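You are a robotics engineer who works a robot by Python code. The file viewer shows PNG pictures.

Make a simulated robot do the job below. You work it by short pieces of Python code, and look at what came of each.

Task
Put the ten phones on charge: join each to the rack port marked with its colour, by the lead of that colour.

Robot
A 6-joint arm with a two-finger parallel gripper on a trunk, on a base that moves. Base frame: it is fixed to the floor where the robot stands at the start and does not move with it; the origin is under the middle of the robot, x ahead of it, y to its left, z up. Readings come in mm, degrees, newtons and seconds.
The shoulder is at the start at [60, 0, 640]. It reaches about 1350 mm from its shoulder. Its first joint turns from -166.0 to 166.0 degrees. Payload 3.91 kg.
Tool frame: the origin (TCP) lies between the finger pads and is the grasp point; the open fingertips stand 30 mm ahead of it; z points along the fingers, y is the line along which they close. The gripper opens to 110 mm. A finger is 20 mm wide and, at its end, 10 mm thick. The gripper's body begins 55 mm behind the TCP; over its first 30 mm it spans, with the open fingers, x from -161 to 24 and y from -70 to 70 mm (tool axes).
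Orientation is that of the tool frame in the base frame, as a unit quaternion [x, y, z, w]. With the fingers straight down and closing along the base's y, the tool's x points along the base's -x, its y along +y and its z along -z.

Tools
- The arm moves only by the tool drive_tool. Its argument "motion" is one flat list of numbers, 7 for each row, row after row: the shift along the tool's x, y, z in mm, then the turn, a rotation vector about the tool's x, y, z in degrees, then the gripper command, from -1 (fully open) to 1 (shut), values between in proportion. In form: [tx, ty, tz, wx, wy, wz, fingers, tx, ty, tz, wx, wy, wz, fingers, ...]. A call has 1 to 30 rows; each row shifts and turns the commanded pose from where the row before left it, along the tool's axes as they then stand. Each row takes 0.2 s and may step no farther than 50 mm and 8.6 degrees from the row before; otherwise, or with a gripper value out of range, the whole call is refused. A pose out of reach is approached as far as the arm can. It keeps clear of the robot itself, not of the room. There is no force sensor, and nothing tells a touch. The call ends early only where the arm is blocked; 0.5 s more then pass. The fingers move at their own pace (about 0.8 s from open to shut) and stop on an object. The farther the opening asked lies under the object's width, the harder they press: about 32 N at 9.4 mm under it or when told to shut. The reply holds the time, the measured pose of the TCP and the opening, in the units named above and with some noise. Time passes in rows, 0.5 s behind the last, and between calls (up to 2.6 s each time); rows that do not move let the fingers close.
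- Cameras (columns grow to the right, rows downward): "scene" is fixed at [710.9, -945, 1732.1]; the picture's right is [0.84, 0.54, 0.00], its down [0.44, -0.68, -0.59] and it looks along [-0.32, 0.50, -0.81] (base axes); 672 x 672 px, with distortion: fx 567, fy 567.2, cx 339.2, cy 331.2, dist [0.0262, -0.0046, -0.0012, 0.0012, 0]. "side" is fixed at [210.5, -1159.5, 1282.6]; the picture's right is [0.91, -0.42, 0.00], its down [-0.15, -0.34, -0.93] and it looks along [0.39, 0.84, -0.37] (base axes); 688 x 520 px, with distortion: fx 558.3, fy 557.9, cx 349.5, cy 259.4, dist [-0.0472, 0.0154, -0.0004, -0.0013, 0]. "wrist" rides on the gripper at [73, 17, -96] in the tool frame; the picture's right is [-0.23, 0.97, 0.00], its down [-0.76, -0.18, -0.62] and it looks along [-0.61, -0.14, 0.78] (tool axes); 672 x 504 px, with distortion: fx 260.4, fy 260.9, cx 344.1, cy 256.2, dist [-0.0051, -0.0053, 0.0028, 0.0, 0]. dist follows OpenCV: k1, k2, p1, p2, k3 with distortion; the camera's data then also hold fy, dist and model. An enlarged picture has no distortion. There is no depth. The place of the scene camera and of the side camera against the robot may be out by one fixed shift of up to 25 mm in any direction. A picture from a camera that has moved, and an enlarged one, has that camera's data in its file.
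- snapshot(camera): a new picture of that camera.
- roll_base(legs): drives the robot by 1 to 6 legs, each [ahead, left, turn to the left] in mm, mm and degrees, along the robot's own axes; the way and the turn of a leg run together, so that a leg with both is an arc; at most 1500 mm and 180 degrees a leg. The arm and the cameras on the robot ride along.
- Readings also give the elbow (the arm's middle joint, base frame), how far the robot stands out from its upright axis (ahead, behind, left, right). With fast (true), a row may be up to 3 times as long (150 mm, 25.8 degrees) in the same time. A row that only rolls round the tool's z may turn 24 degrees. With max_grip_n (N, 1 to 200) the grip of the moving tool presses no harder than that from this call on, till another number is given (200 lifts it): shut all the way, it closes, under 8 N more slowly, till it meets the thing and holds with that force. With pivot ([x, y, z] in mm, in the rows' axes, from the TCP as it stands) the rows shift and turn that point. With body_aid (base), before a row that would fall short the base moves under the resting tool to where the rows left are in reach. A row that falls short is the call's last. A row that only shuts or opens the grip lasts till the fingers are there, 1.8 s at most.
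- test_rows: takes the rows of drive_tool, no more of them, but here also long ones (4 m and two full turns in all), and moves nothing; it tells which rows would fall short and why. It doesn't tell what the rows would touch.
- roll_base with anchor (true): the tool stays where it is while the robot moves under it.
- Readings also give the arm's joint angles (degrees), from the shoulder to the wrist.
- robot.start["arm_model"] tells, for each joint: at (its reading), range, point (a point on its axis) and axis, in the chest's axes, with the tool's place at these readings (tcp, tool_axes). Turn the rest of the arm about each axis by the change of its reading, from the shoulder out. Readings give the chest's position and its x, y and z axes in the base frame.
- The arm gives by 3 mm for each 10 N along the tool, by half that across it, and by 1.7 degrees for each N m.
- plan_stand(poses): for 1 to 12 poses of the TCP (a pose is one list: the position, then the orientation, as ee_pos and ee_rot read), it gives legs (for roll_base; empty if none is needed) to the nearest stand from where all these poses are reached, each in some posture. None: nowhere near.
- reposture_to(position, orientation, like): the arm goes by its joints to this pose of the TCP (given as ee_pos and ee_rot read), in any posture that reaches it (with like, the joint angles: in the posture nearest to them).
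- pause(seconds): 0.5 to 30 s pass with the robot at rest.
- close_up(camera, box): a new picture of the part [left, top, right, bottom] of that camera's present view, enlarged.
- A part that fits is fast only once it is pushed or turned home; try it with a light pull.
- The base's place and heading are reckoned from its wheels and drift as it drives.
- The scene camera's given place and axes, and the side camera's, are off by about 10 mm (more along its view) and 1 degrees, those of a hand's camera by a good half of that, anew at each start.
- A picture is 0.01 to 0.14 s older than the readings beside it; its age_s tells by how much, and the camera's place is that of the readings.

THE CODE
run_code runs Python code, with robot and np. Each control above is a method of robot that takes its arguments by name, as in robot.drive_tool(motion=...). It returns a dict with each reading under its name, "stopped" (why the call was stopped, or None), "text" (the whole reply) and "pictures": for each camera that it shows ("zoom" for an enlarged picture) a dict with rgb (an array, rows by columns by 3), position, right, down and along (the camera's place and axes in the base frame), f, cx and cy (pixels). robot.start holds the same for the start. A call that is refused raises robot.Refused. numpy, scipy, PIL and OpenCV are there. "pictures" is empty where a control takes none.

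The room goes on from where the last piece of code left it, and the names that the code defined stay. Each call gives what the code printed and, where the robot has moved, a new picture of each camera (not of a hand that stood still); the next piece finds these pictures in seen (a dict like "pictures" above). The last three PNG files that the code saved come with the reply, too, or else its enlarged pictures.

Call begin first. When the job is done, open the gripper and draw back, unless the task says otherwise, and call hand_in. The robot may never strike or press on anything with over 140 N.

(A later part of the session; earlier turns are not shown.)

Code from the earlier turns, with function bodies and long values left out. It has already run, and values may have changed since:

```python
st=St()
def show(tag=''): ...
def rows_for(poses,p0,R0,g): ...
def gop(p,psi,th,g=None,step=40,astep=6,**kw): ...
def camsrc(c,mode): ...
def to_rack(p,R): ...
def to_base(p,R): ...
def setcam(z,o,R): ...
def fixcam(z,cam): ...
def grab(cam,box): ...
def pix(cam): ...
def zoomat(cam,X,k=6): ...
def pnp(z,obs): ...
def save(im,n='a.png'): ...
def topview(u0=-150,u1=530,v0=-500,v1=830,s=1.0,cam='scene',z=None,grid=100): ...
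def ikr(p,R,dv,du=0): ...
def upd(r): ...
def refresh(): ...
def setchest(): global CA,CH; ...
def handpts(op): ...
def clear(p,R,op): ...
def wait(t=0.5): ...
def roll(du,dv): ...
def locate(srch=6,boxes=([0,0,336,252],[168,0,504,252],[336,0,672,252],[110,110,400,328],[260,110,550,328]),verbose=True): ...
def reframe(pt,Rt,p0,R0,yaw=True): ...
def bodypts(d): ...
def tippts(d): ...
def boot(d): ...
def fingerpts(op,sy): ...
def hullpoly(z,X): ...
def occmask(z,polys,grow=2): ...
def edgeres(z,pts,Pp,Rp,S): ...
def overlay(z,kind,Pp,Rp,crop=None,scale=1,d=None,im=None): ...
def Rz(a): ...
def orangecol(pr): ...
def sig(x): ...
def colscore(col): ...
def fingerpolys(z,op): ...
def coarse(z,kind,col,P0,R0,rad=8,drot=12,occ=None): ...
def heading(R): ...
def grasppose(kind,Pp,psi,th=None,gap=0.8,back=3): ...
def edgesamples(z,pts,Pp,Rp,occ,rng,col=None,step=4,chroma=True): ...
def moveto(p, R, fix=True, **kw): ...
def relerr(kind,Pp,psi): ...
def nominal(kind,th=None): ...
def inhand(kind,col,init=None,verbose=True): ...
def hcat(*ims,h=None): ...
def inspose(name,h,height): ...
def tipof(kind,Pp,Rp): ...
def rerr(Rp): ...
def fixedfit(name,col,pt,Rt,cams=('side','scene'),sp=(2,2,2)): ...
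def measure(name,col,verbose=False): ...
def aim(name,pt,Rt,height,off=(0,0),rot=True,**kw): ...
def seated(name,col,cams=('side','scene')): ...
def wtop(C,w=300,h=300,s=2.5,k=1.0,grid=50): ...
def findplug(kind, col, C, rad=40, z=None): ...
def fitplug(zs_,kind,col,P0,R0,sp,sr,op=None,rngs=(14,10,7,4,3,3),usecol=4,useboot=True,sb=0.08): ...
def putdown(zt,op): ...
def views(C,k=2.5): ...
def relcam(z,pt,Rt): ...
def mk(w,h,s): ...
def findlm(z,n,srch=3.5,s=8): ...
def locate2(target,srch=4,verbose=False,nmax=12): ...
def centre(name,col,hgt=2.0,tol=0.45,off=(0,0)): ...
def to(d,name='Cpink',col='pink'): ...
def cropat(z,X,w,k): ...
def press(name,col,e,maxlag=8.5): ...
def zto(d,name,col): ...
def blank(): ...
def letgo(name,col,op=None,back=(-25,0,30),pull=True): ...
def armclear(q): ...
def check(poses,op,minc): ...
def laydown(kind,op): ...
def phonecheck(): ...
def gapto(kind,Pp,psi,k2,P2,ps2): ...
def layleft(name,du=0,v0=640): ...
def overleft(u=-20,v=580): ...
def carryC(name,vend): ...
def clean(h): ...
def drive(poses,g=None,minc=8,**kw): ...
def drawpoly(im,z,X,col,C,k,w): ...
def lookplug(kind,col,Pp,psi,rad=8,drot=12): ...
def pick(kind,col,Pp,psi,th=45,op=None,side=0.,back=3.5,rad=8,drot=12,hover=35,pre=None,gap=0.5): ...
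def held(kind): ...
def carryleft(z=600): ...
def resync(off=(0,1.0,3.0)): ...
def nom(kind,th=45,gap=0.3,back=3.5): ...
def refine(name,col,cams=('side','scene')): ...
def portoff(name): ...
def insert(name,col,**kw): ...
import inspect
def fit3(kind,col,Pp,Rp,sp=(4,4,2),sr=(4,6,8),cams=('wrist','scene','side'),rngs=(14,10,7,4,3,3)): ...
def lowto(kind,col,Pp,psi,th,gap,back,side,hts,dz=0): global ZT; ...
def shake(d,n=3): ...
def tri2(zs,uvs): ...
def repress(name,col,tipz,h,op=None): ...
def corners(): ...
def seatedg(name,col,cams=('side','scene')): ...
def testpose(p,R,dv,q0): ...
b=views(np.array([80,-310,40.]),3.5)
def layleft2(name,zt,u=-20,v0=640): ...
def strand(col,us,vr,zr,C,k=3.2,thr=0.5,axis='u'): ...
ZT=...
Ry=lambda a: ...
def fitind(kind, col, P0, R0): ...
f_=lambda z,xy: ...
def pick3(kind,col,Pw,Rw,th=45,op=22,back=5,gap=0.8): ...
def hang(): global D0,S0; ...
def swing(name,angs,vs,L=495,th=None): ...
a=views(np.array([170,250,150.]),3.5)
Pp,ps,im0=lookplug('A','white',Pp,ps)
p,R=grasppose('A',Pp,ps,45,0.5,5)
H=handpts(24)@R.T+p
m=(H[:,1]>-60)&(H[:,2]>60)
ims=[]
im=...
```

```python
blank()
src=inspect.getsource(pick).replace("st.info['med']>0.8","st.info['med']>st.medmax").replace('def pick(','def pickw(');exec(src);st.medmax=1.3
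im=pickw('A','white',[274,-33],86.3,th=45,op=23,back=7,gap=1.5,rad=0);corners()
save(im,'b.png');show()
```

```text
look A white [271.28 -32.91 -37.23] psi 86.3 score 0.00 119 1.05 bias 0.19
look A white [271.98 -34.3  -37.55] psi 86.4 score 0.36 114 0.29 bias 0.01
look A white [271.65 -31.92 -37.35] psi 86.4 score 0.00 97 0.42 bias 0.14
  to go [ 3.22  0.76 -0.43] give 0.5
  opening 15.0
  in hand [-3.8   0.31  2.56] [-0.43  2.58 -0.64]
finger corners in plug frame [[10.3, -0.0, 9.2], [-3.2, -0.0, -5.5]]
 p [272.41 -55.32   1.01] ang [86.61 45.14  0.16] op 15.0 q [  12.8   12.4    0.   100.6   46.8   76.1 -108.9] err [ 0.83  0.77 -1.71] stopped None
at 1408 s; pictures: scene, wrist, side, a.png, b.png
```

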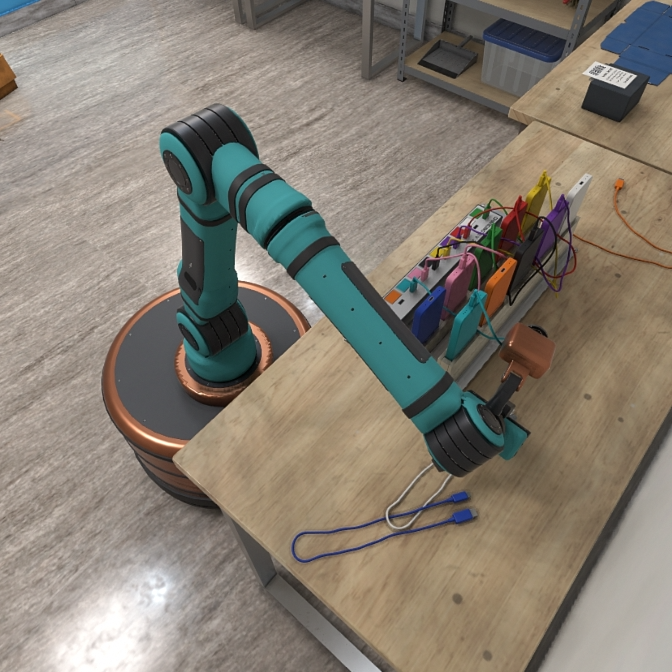

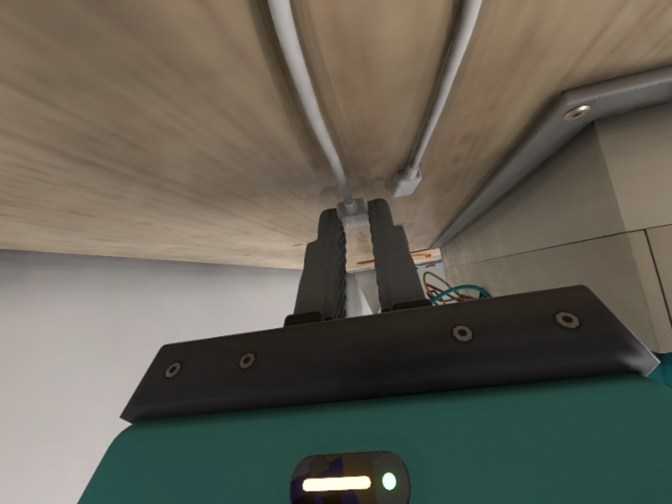

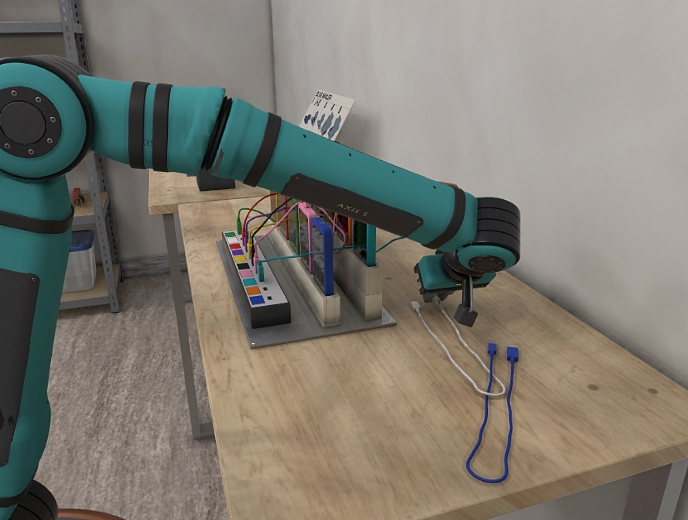

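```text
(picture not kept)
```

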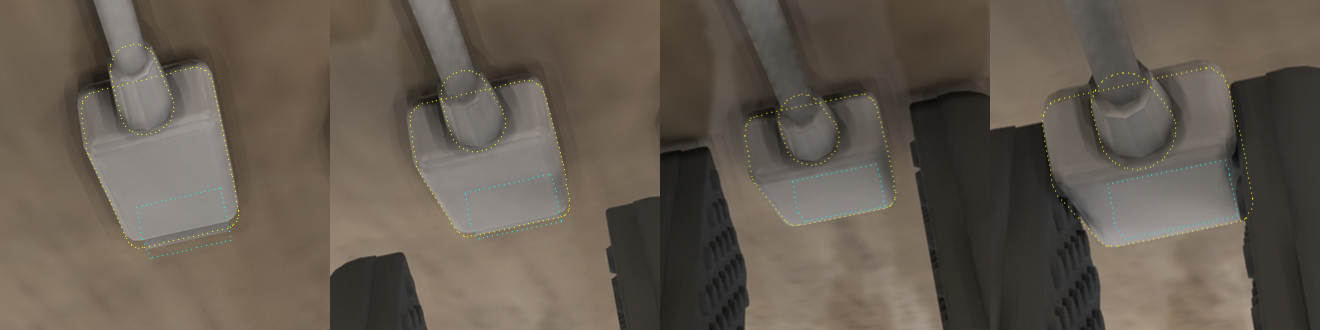

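```python
blank()
st.h=st.h0=nom('A',45,0.2,4.5)
gop([285,-110,35],85,45,step=12)
gop([310,-190,120],70,45,step=12);wait();held('A')
a=views(np.array([260,-240,0.]),4)
gop([290,-240,250],50,50,step=10);wait();held('A')
b=views(np.array([260,-240,0.]),4)
gop([265,-240,370],40,60,step=10);wait();held('A')
save(np.vstack([a,b,views(np.array([260,-220,30.]),3.5)]),'b.png');show()
```

```text
p [ 262.62 -240.13  366.21] ang [39.95 59.84 -0.01] op 14.9 q [ 28.9   2.1   0.   78.9  54.1  71.7 -67.7] err [-2.38 -0.13 -3.79] stopped None
at 1421 s; pictures: scene, wrist, side, a.png, b.png
```

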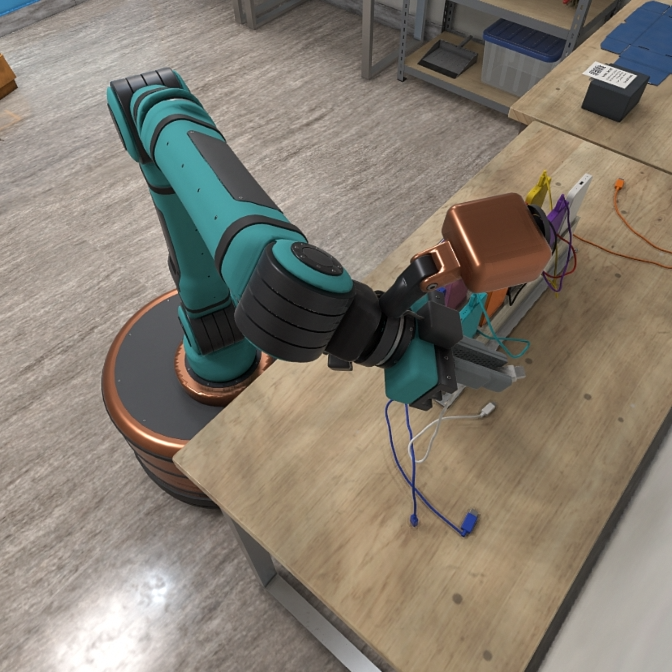

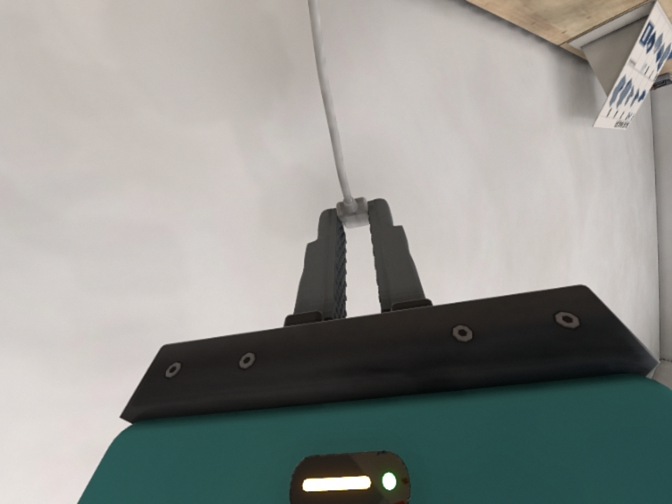

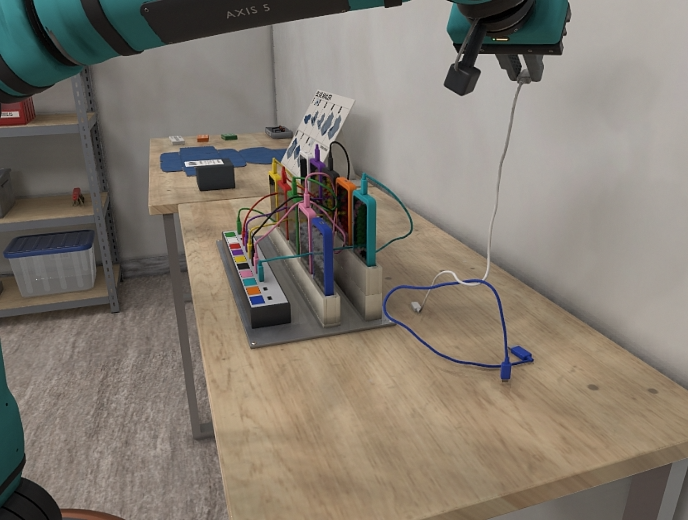

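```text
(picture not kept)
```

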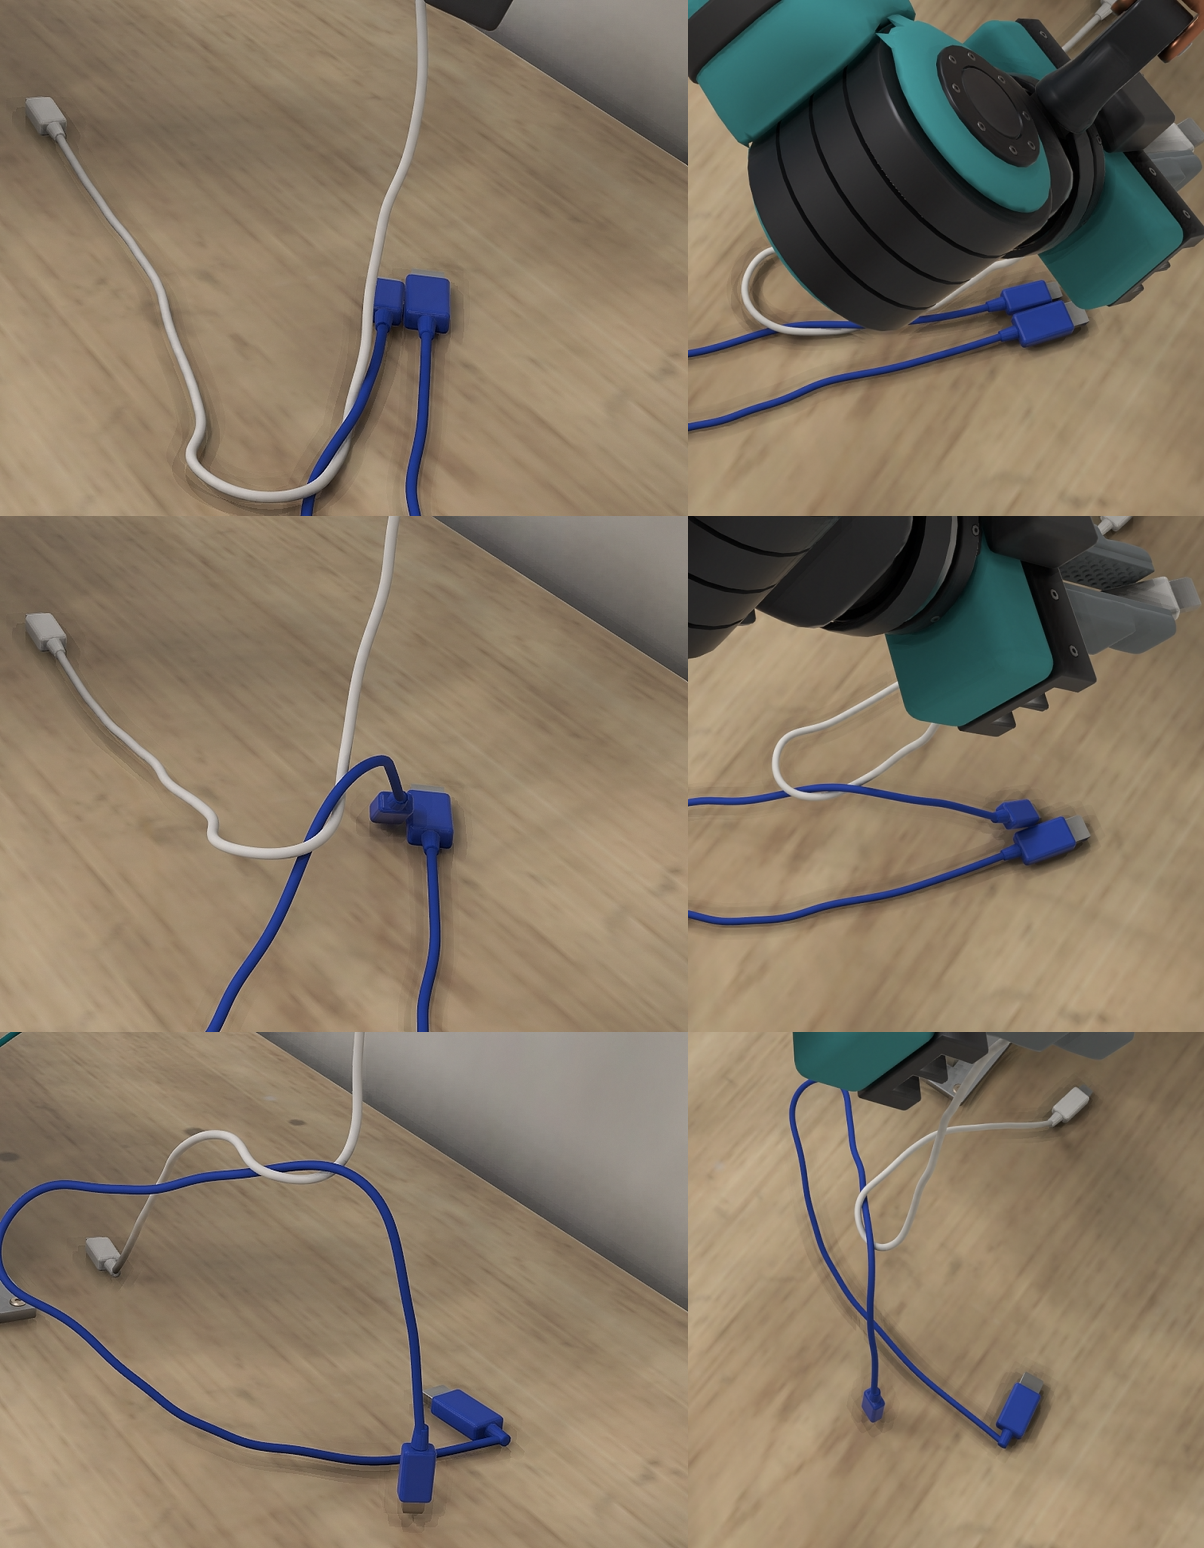

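```python
blank()
gop([265,-240,345],40,60,step=10);shake([0,0,-20],3);wait();held('A')
a=views(np.array([250,-220,30.]),3.5)
gop([260,-230,410],40,62,step=8);shake([0,0,-20],3);wait();held('A')
save(np.vstack([a,views(np.array([250,-220,30.]),3.5)]),'b.png');show()
```

```text
p [ 259.66 -230.56  407.79] ang [39.92 61.92 -0.14] op 14.9 q [ 28.4   2.1   0.   75.3  54.9  72.6 -65. ] err [-0.34 -0.56 -2.21] stopped None
at 1432 s; pictures: scene, wrist, side, a.png, b.png
```

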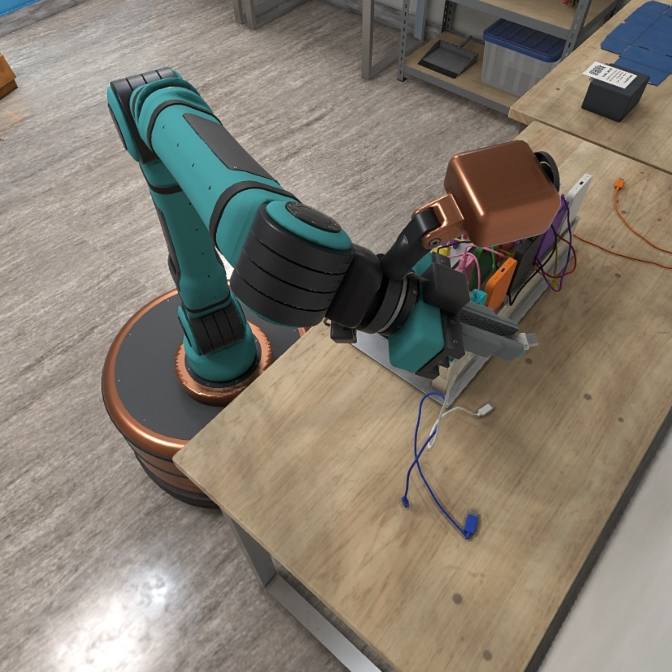

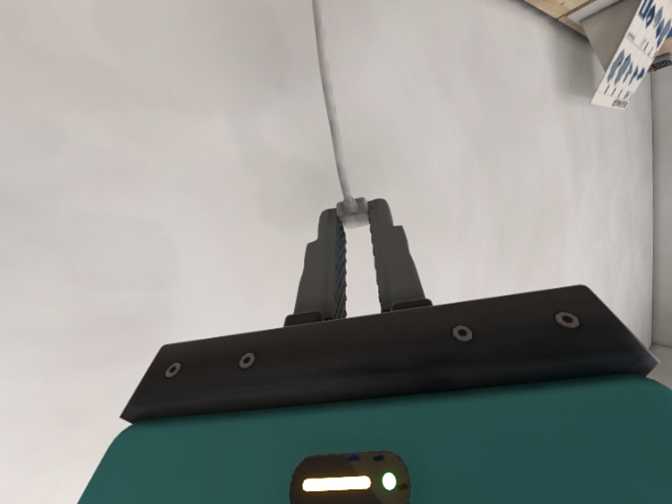

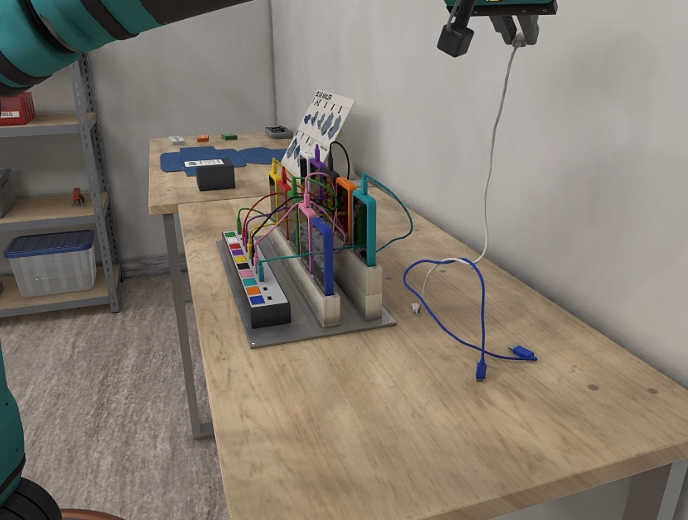

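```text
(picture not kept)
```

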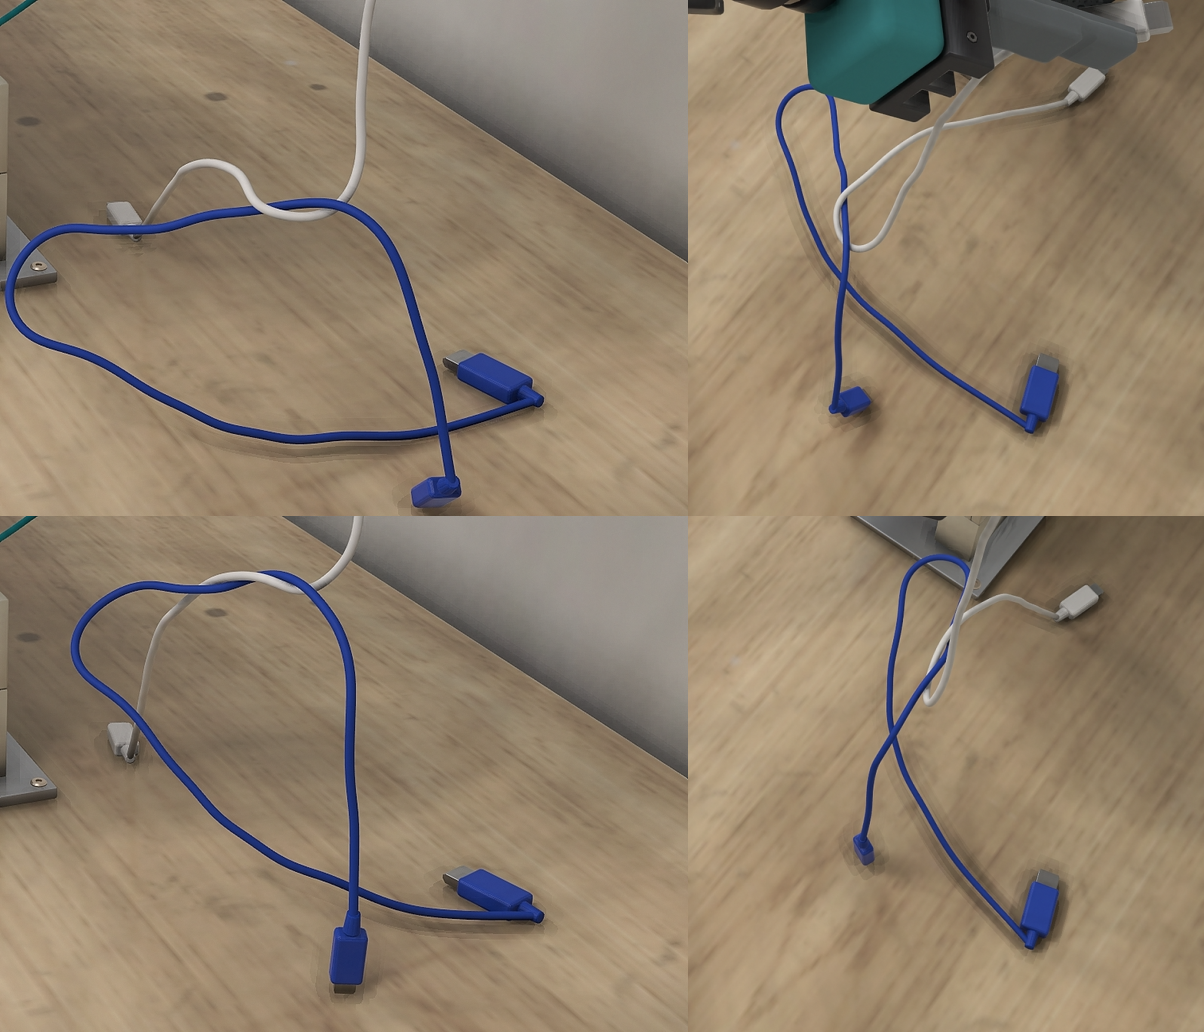

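```python
blank()
gop([290,-280,400],35,62,step=8)
gop([300,-310,450],30,65,step=8);wait();held('A')
a=views(np.array([270,-260,60.]),3)
shake([0,0,-30],3);wait();held('A')
save(np.vstack([a,views(np.array([270,-260,60.]),3)]),'b.png');show()
```

```text
Traceback (most recent call last):
  File "code176", line 5, in <module>
    shake([0,0,-30],3);wait();held('A')
    ~~~~~^^^^^^^^^^^^^
  File "code114", line 3, in shake
    p=st.cp.copy();d=np.array(d,float);drive([(p+d*s,st.cR) for s in [1,-1]*n+[0]])
                                       ~~~~~^^^^^^^^^^^^^^^^^^^^^^^^^^^^^^^^^^^^^^^
  File "code81", line 11, in drive
    r=upd(robot.drive_tool(motion=mo,**kw))
          ~~~~~~~~~~~~~~~~^^^^^^^^^^^^^^^^
Refused: row 2 steps farther than a row can; nothing moved
at 1439 s; pictures: scene, wrist, side, a.png
```

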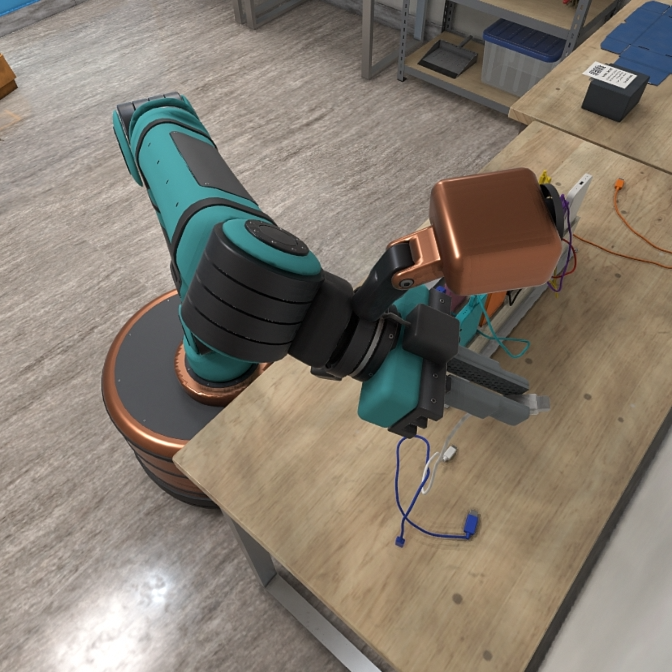

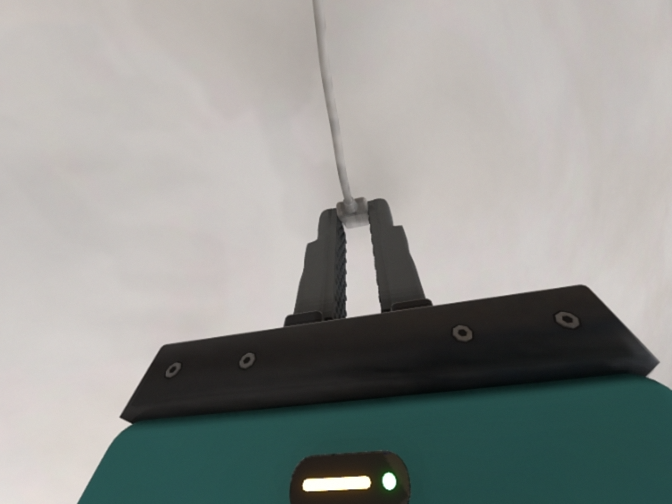

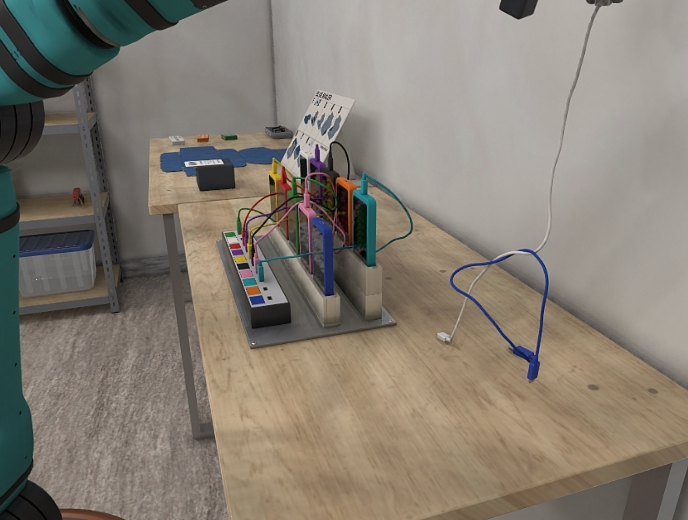

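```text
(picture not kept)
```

```python
blank()
gop([300,-300,490],30,65,step=8);wait()
a=views(np.array([280,-270,70.]),3)
shake([0,0,-24],4);wait();held('A')
save(np.vstack([a,views(np.array([280,-270,70.]),3)]),'b.png');show()
```

```text
p [ 297.52 -301.31  487.08] ang [29.98 65.04 -0.28] op 14.9 q [ 31.8   8.5   0.   59.6  52.2  71.3 -54.4] err [-2.48 -1.31 -2.92] stopped None
at 1447 s; pictures: scene, wrist, side, a.png, b.png
```

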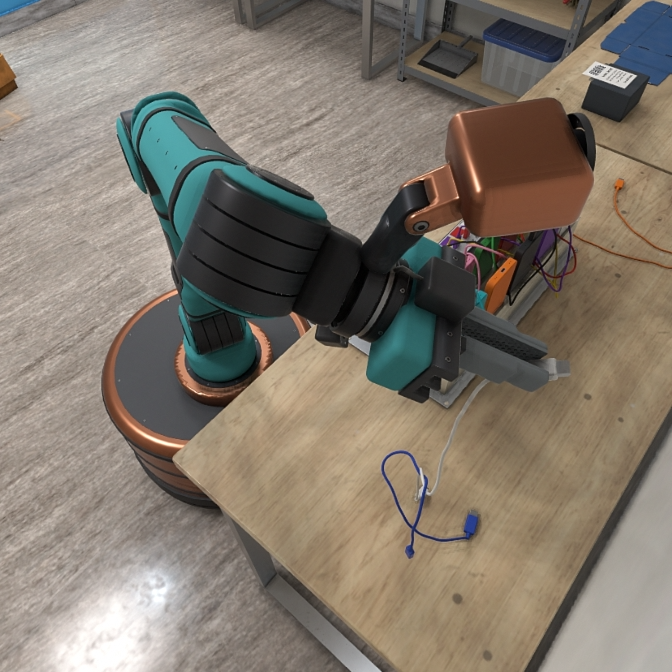

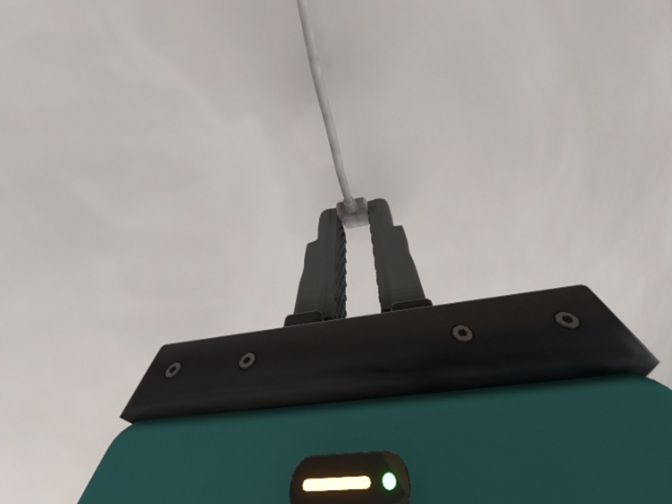

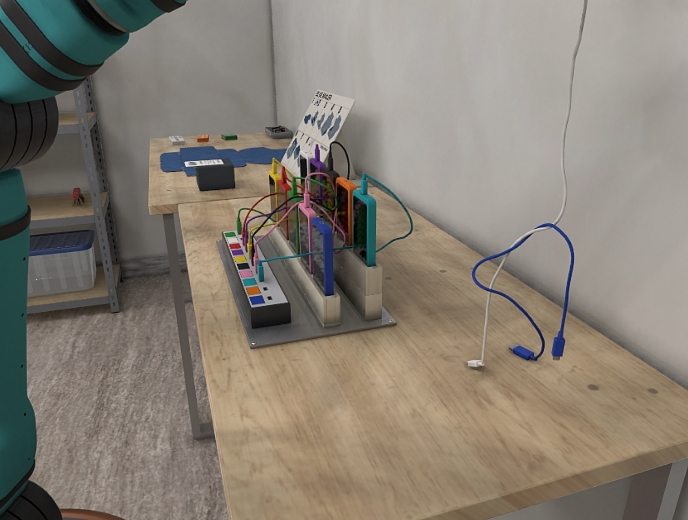

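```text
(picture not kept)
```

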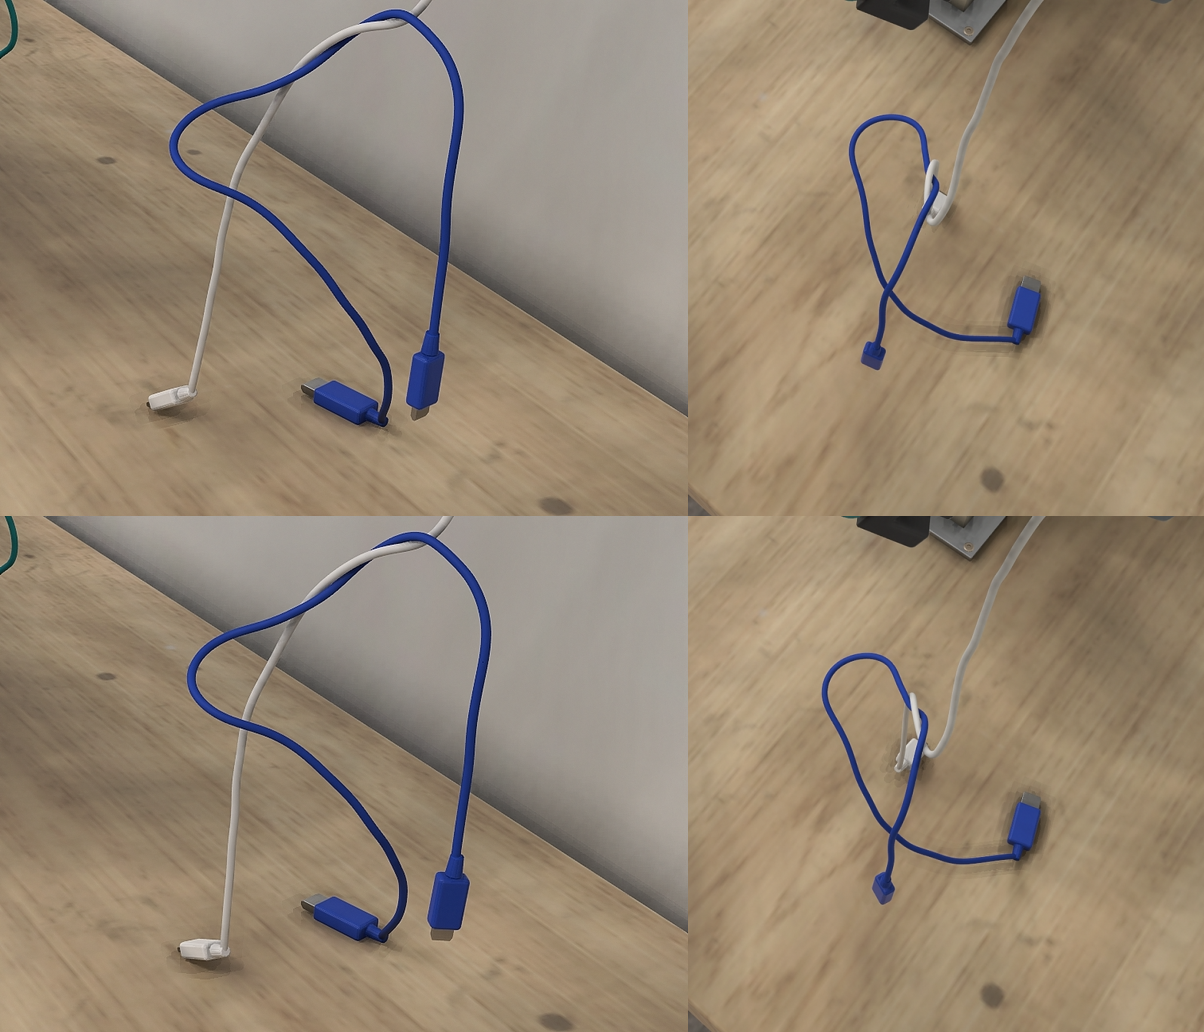

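```python
blank()
def fshake(d,n=3):
    p=st.cp.copy();d=np.array(d,float);ps_=[(p+d*s,st.cR) for s in [1,0]*n]
    check(ps_,st.op,8);mo=[float(x) for x in np.concatenate(rows_for(ps_,st.cp,st.cR,st.g))]
    r=upd(robot.drive_tool(motion=mo,fast=True));print(r['stopped'])
gop([300,-300,545],30,65,step=8);wait()
a=views(np.array([280,-270,110.]),2.6)
fshake([0,0,-75],4);wait(1);held('A')
save(np.vstack([a,views(np.array([280,-270,110.]),2.6)]),'b.png');show()
```

```text
None
 p [ 297.28 -299.87  542.23] ang [30.06 65.1  -0.32] op 14.9 q [ 31.9  12.3   0.   47.9  50.4  76.3 -48. ] err [-2.72  0.13 -2.77] stopped None
at 1454 s; pictures: scene, wrist, side, a.png, b.png
```

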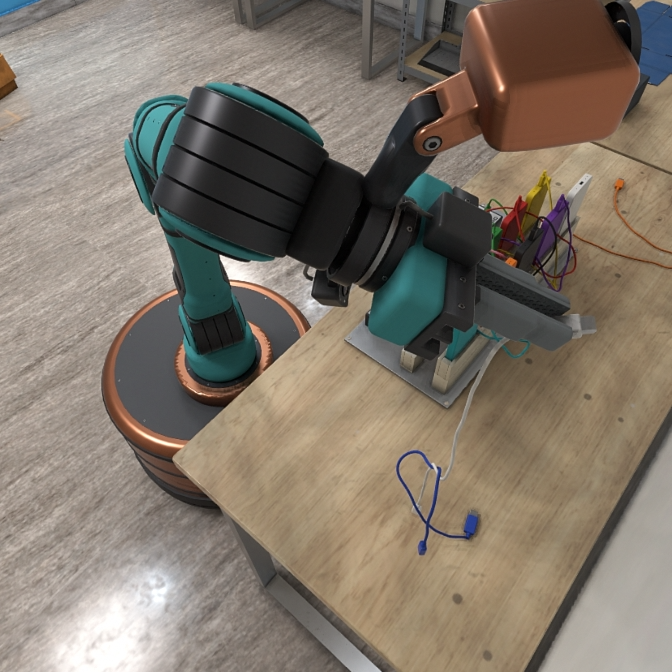

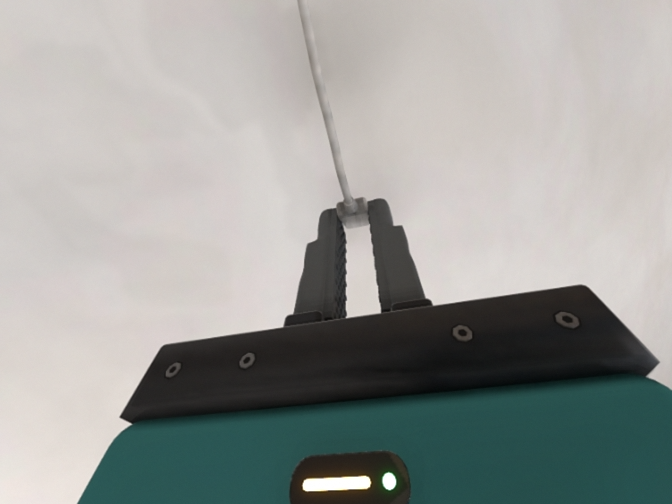

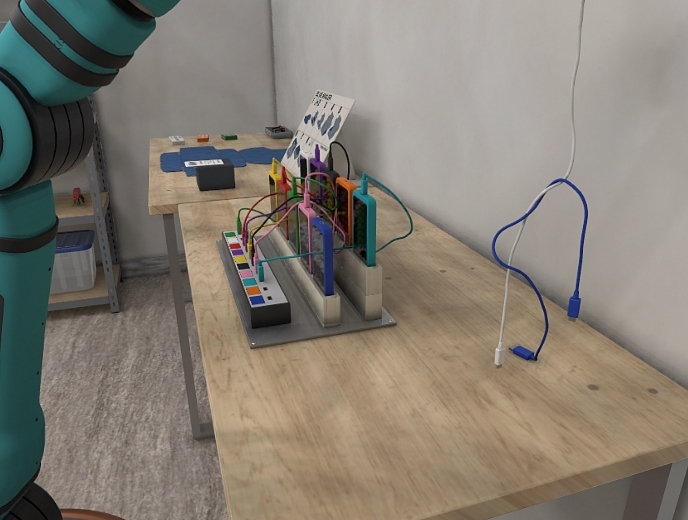

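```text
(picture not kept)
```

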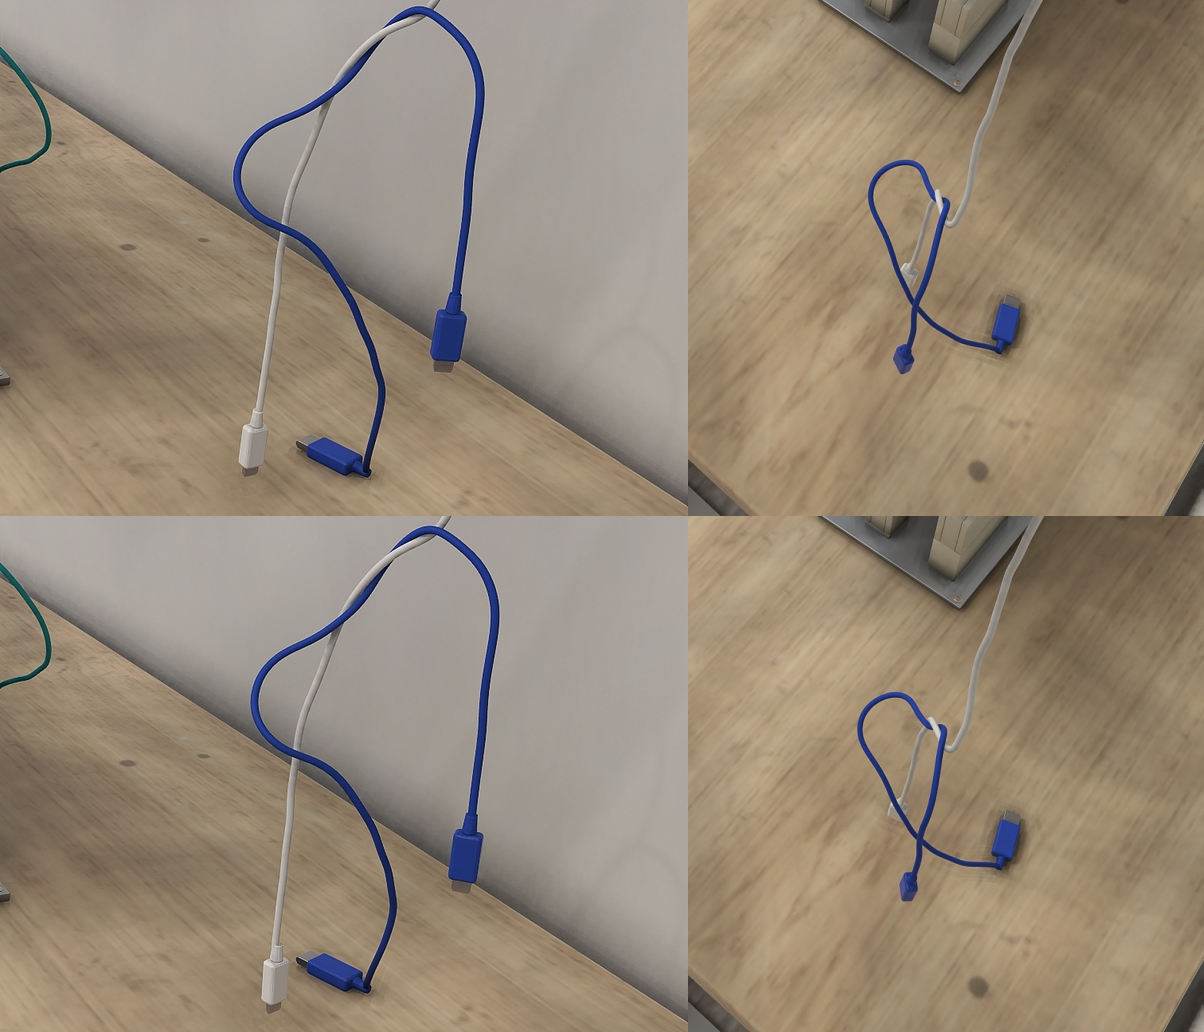

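```python
blank()
gop([260,-305,470],30,62,step=10)
gop([170,-315,340],30,55,step=12)
gop([80,-315,200],40,45,step=12);wait();held('A')
a=views(np.array([200,-280,20.]),2.6)
gop([20,-260,70],60,45,step=12);wait();held('A')
save(a,'b.png');save(topview(-110,400,-450,-80,2.2),'top.png');show()
```

```text
p [  17.53 -260.81   66.67] ang [59.98 45.08 -0.12] op 14.7 q [  41.4  -11.7    0.   119.9   45.7   80.7 -106.9] err [-2.47 -0.81 -3.33] stopped None
at 1469 s; pictures: scene, wrist, side, a.png, b.png, top.png
```

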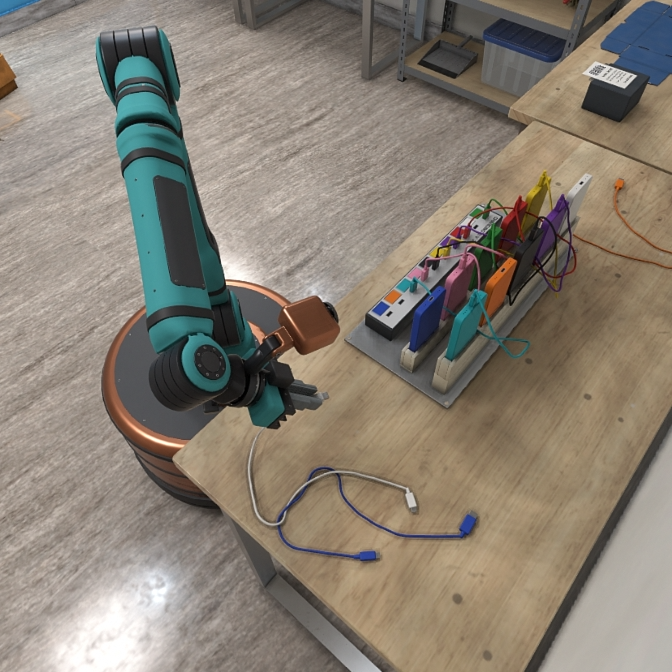

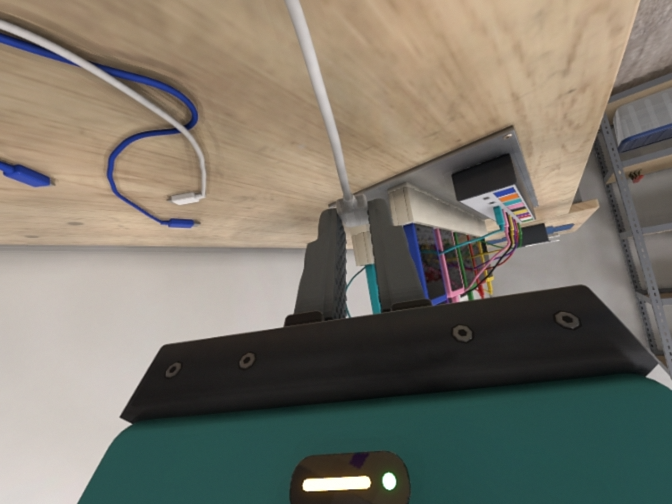

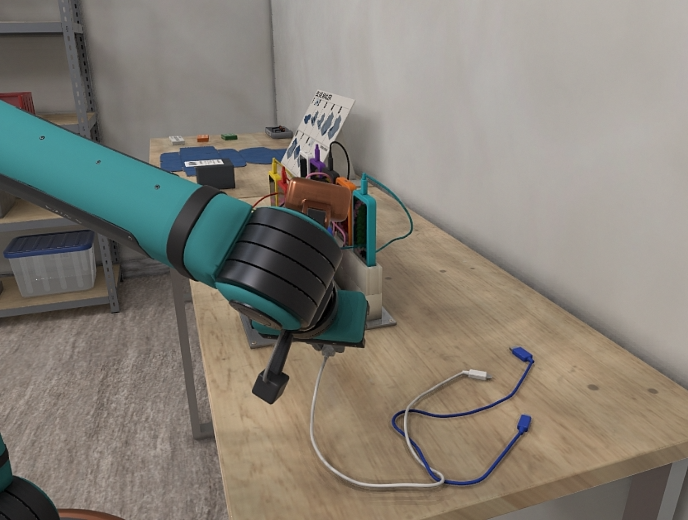

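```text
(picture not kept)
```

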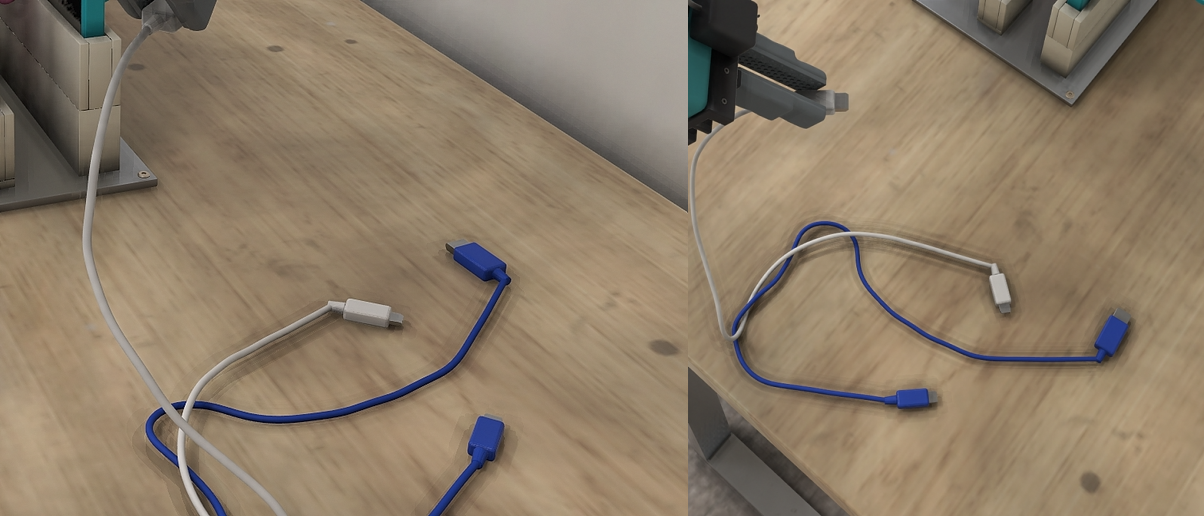

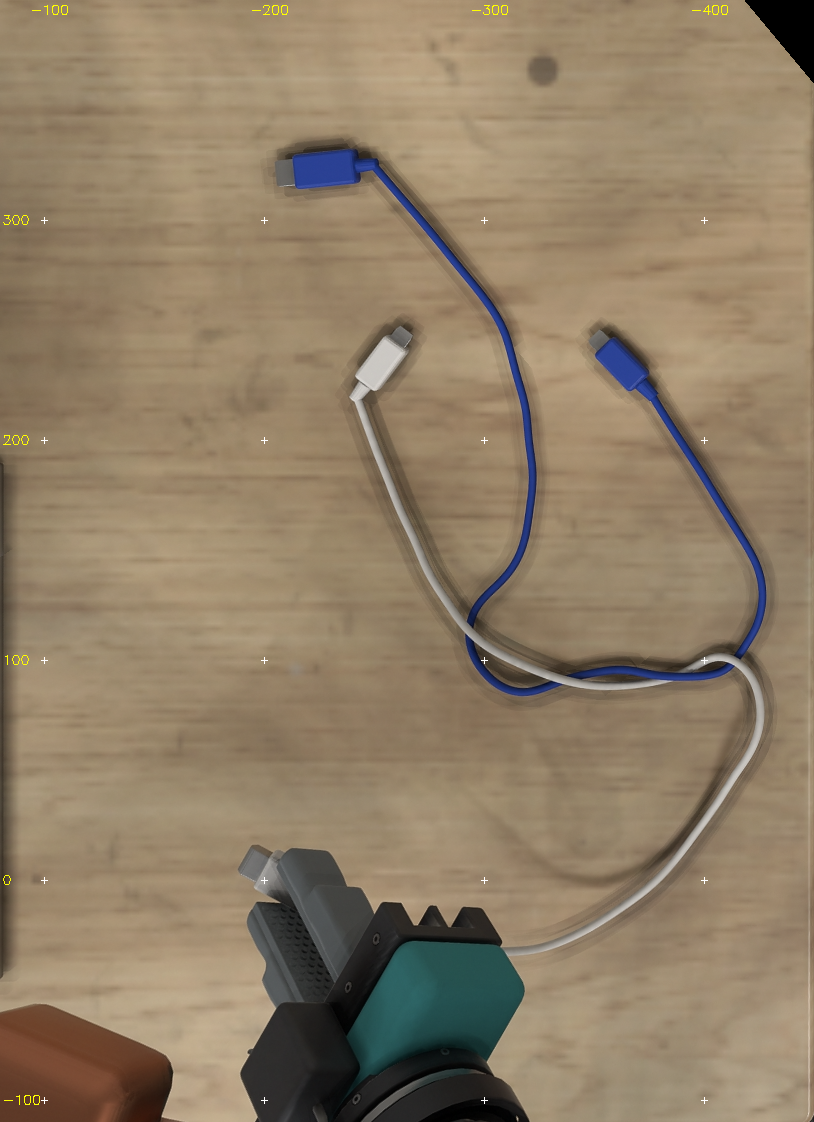

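```python
blank()
gop([60,-370,150],30,45,step=12)
gop([200,-400,170],10,45,step=12)
gop([330,-360,110],5,45,step=10);wait();held('A')
a=views(np.array([180,-330,0.]),2.8)
gop([385,-300,120],15,50,step=8);wait();held('A')
save(np.vstack([a,views(np.array([200,-320,0.]),2.8)]),'b.png');show()
```

```text
p [ 384.79 -302.73  117.51] ang [15.   50.    0.13] op 14.7 q [ 24.7  10.2   0.   92.2  41.2  40.2 -56.8] err [-0.21 -2.73 -2.49] stopped None
at 1483 s; pictures: scene, wrist, side, a.png, b.png
```

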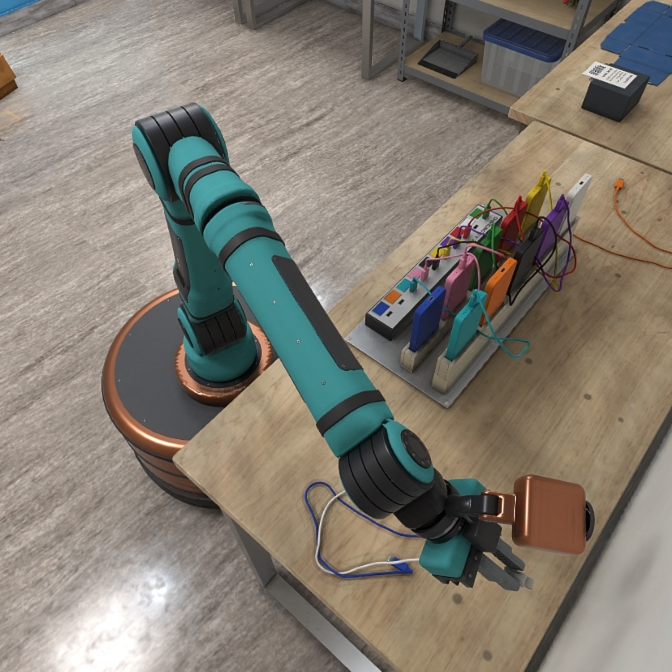

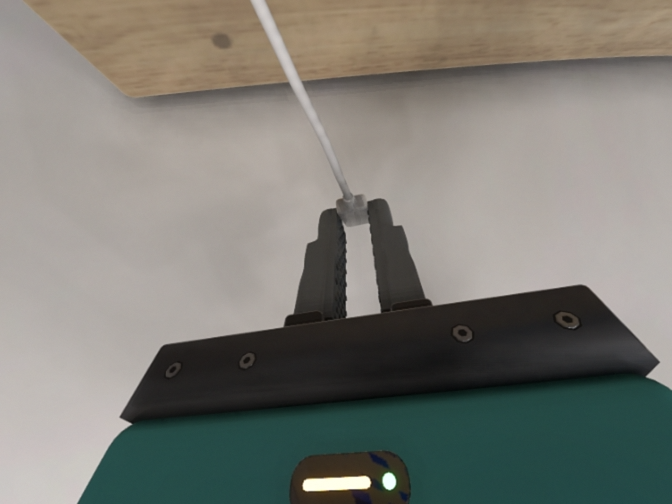

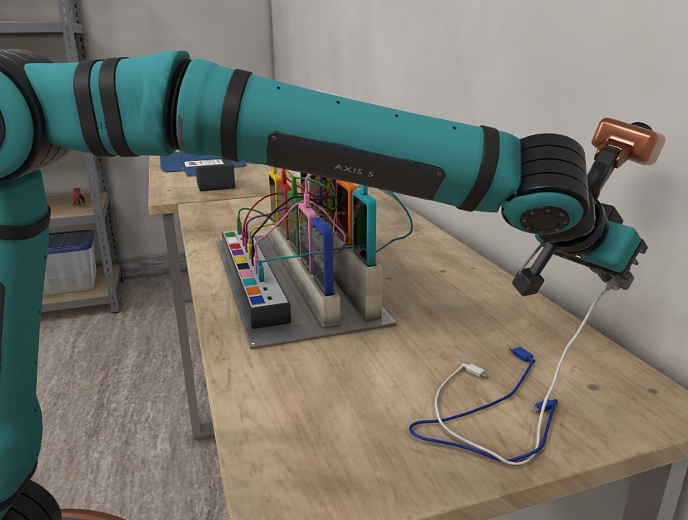

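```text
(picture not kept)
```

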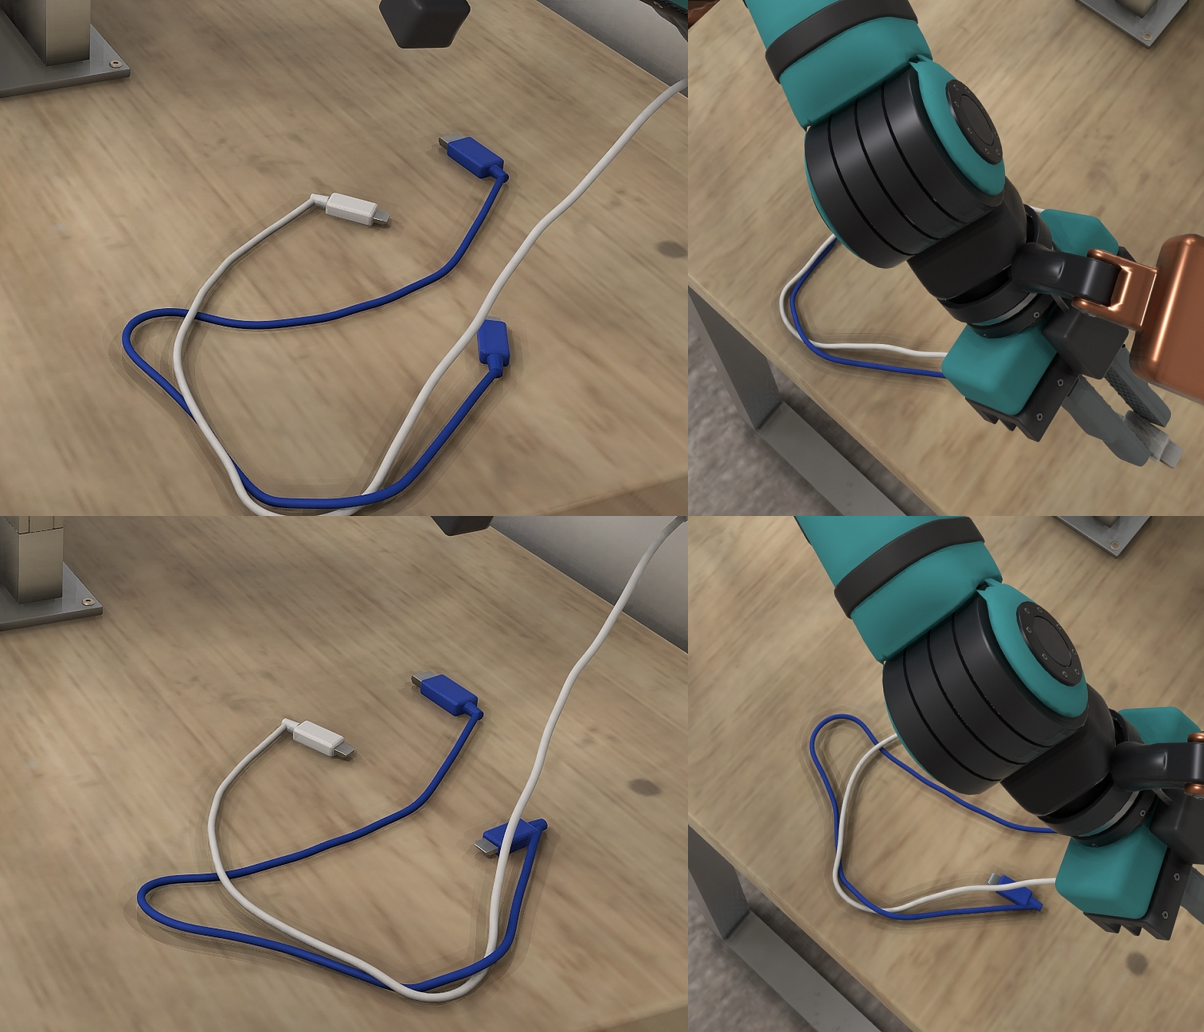

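```python
blank()
gop([375,-255,60],35,45,step=8)
gop([375,-250,15],35,45,step=8);wait();held('A')
laydown('A',22)
gop([260,-330,130],-20,0,step=25);wait();resync()
save(wtop([260,-320],260,340,3,k=1.0),'top.png');save(views(np.array([220,-360,ZT]),5),'b.png');show()
```

```text
p [ 258.28 -332.2   126.88] ang [-19.97   0.21   0.08] op 21.7 q [23.1 11.8  0.  81.4  0.1 86.3  3. ] err [ 0. -1. -3.] stopped None
at 1495 s; pictures: scene, wrist, side, a.png, top.png, b.png
```

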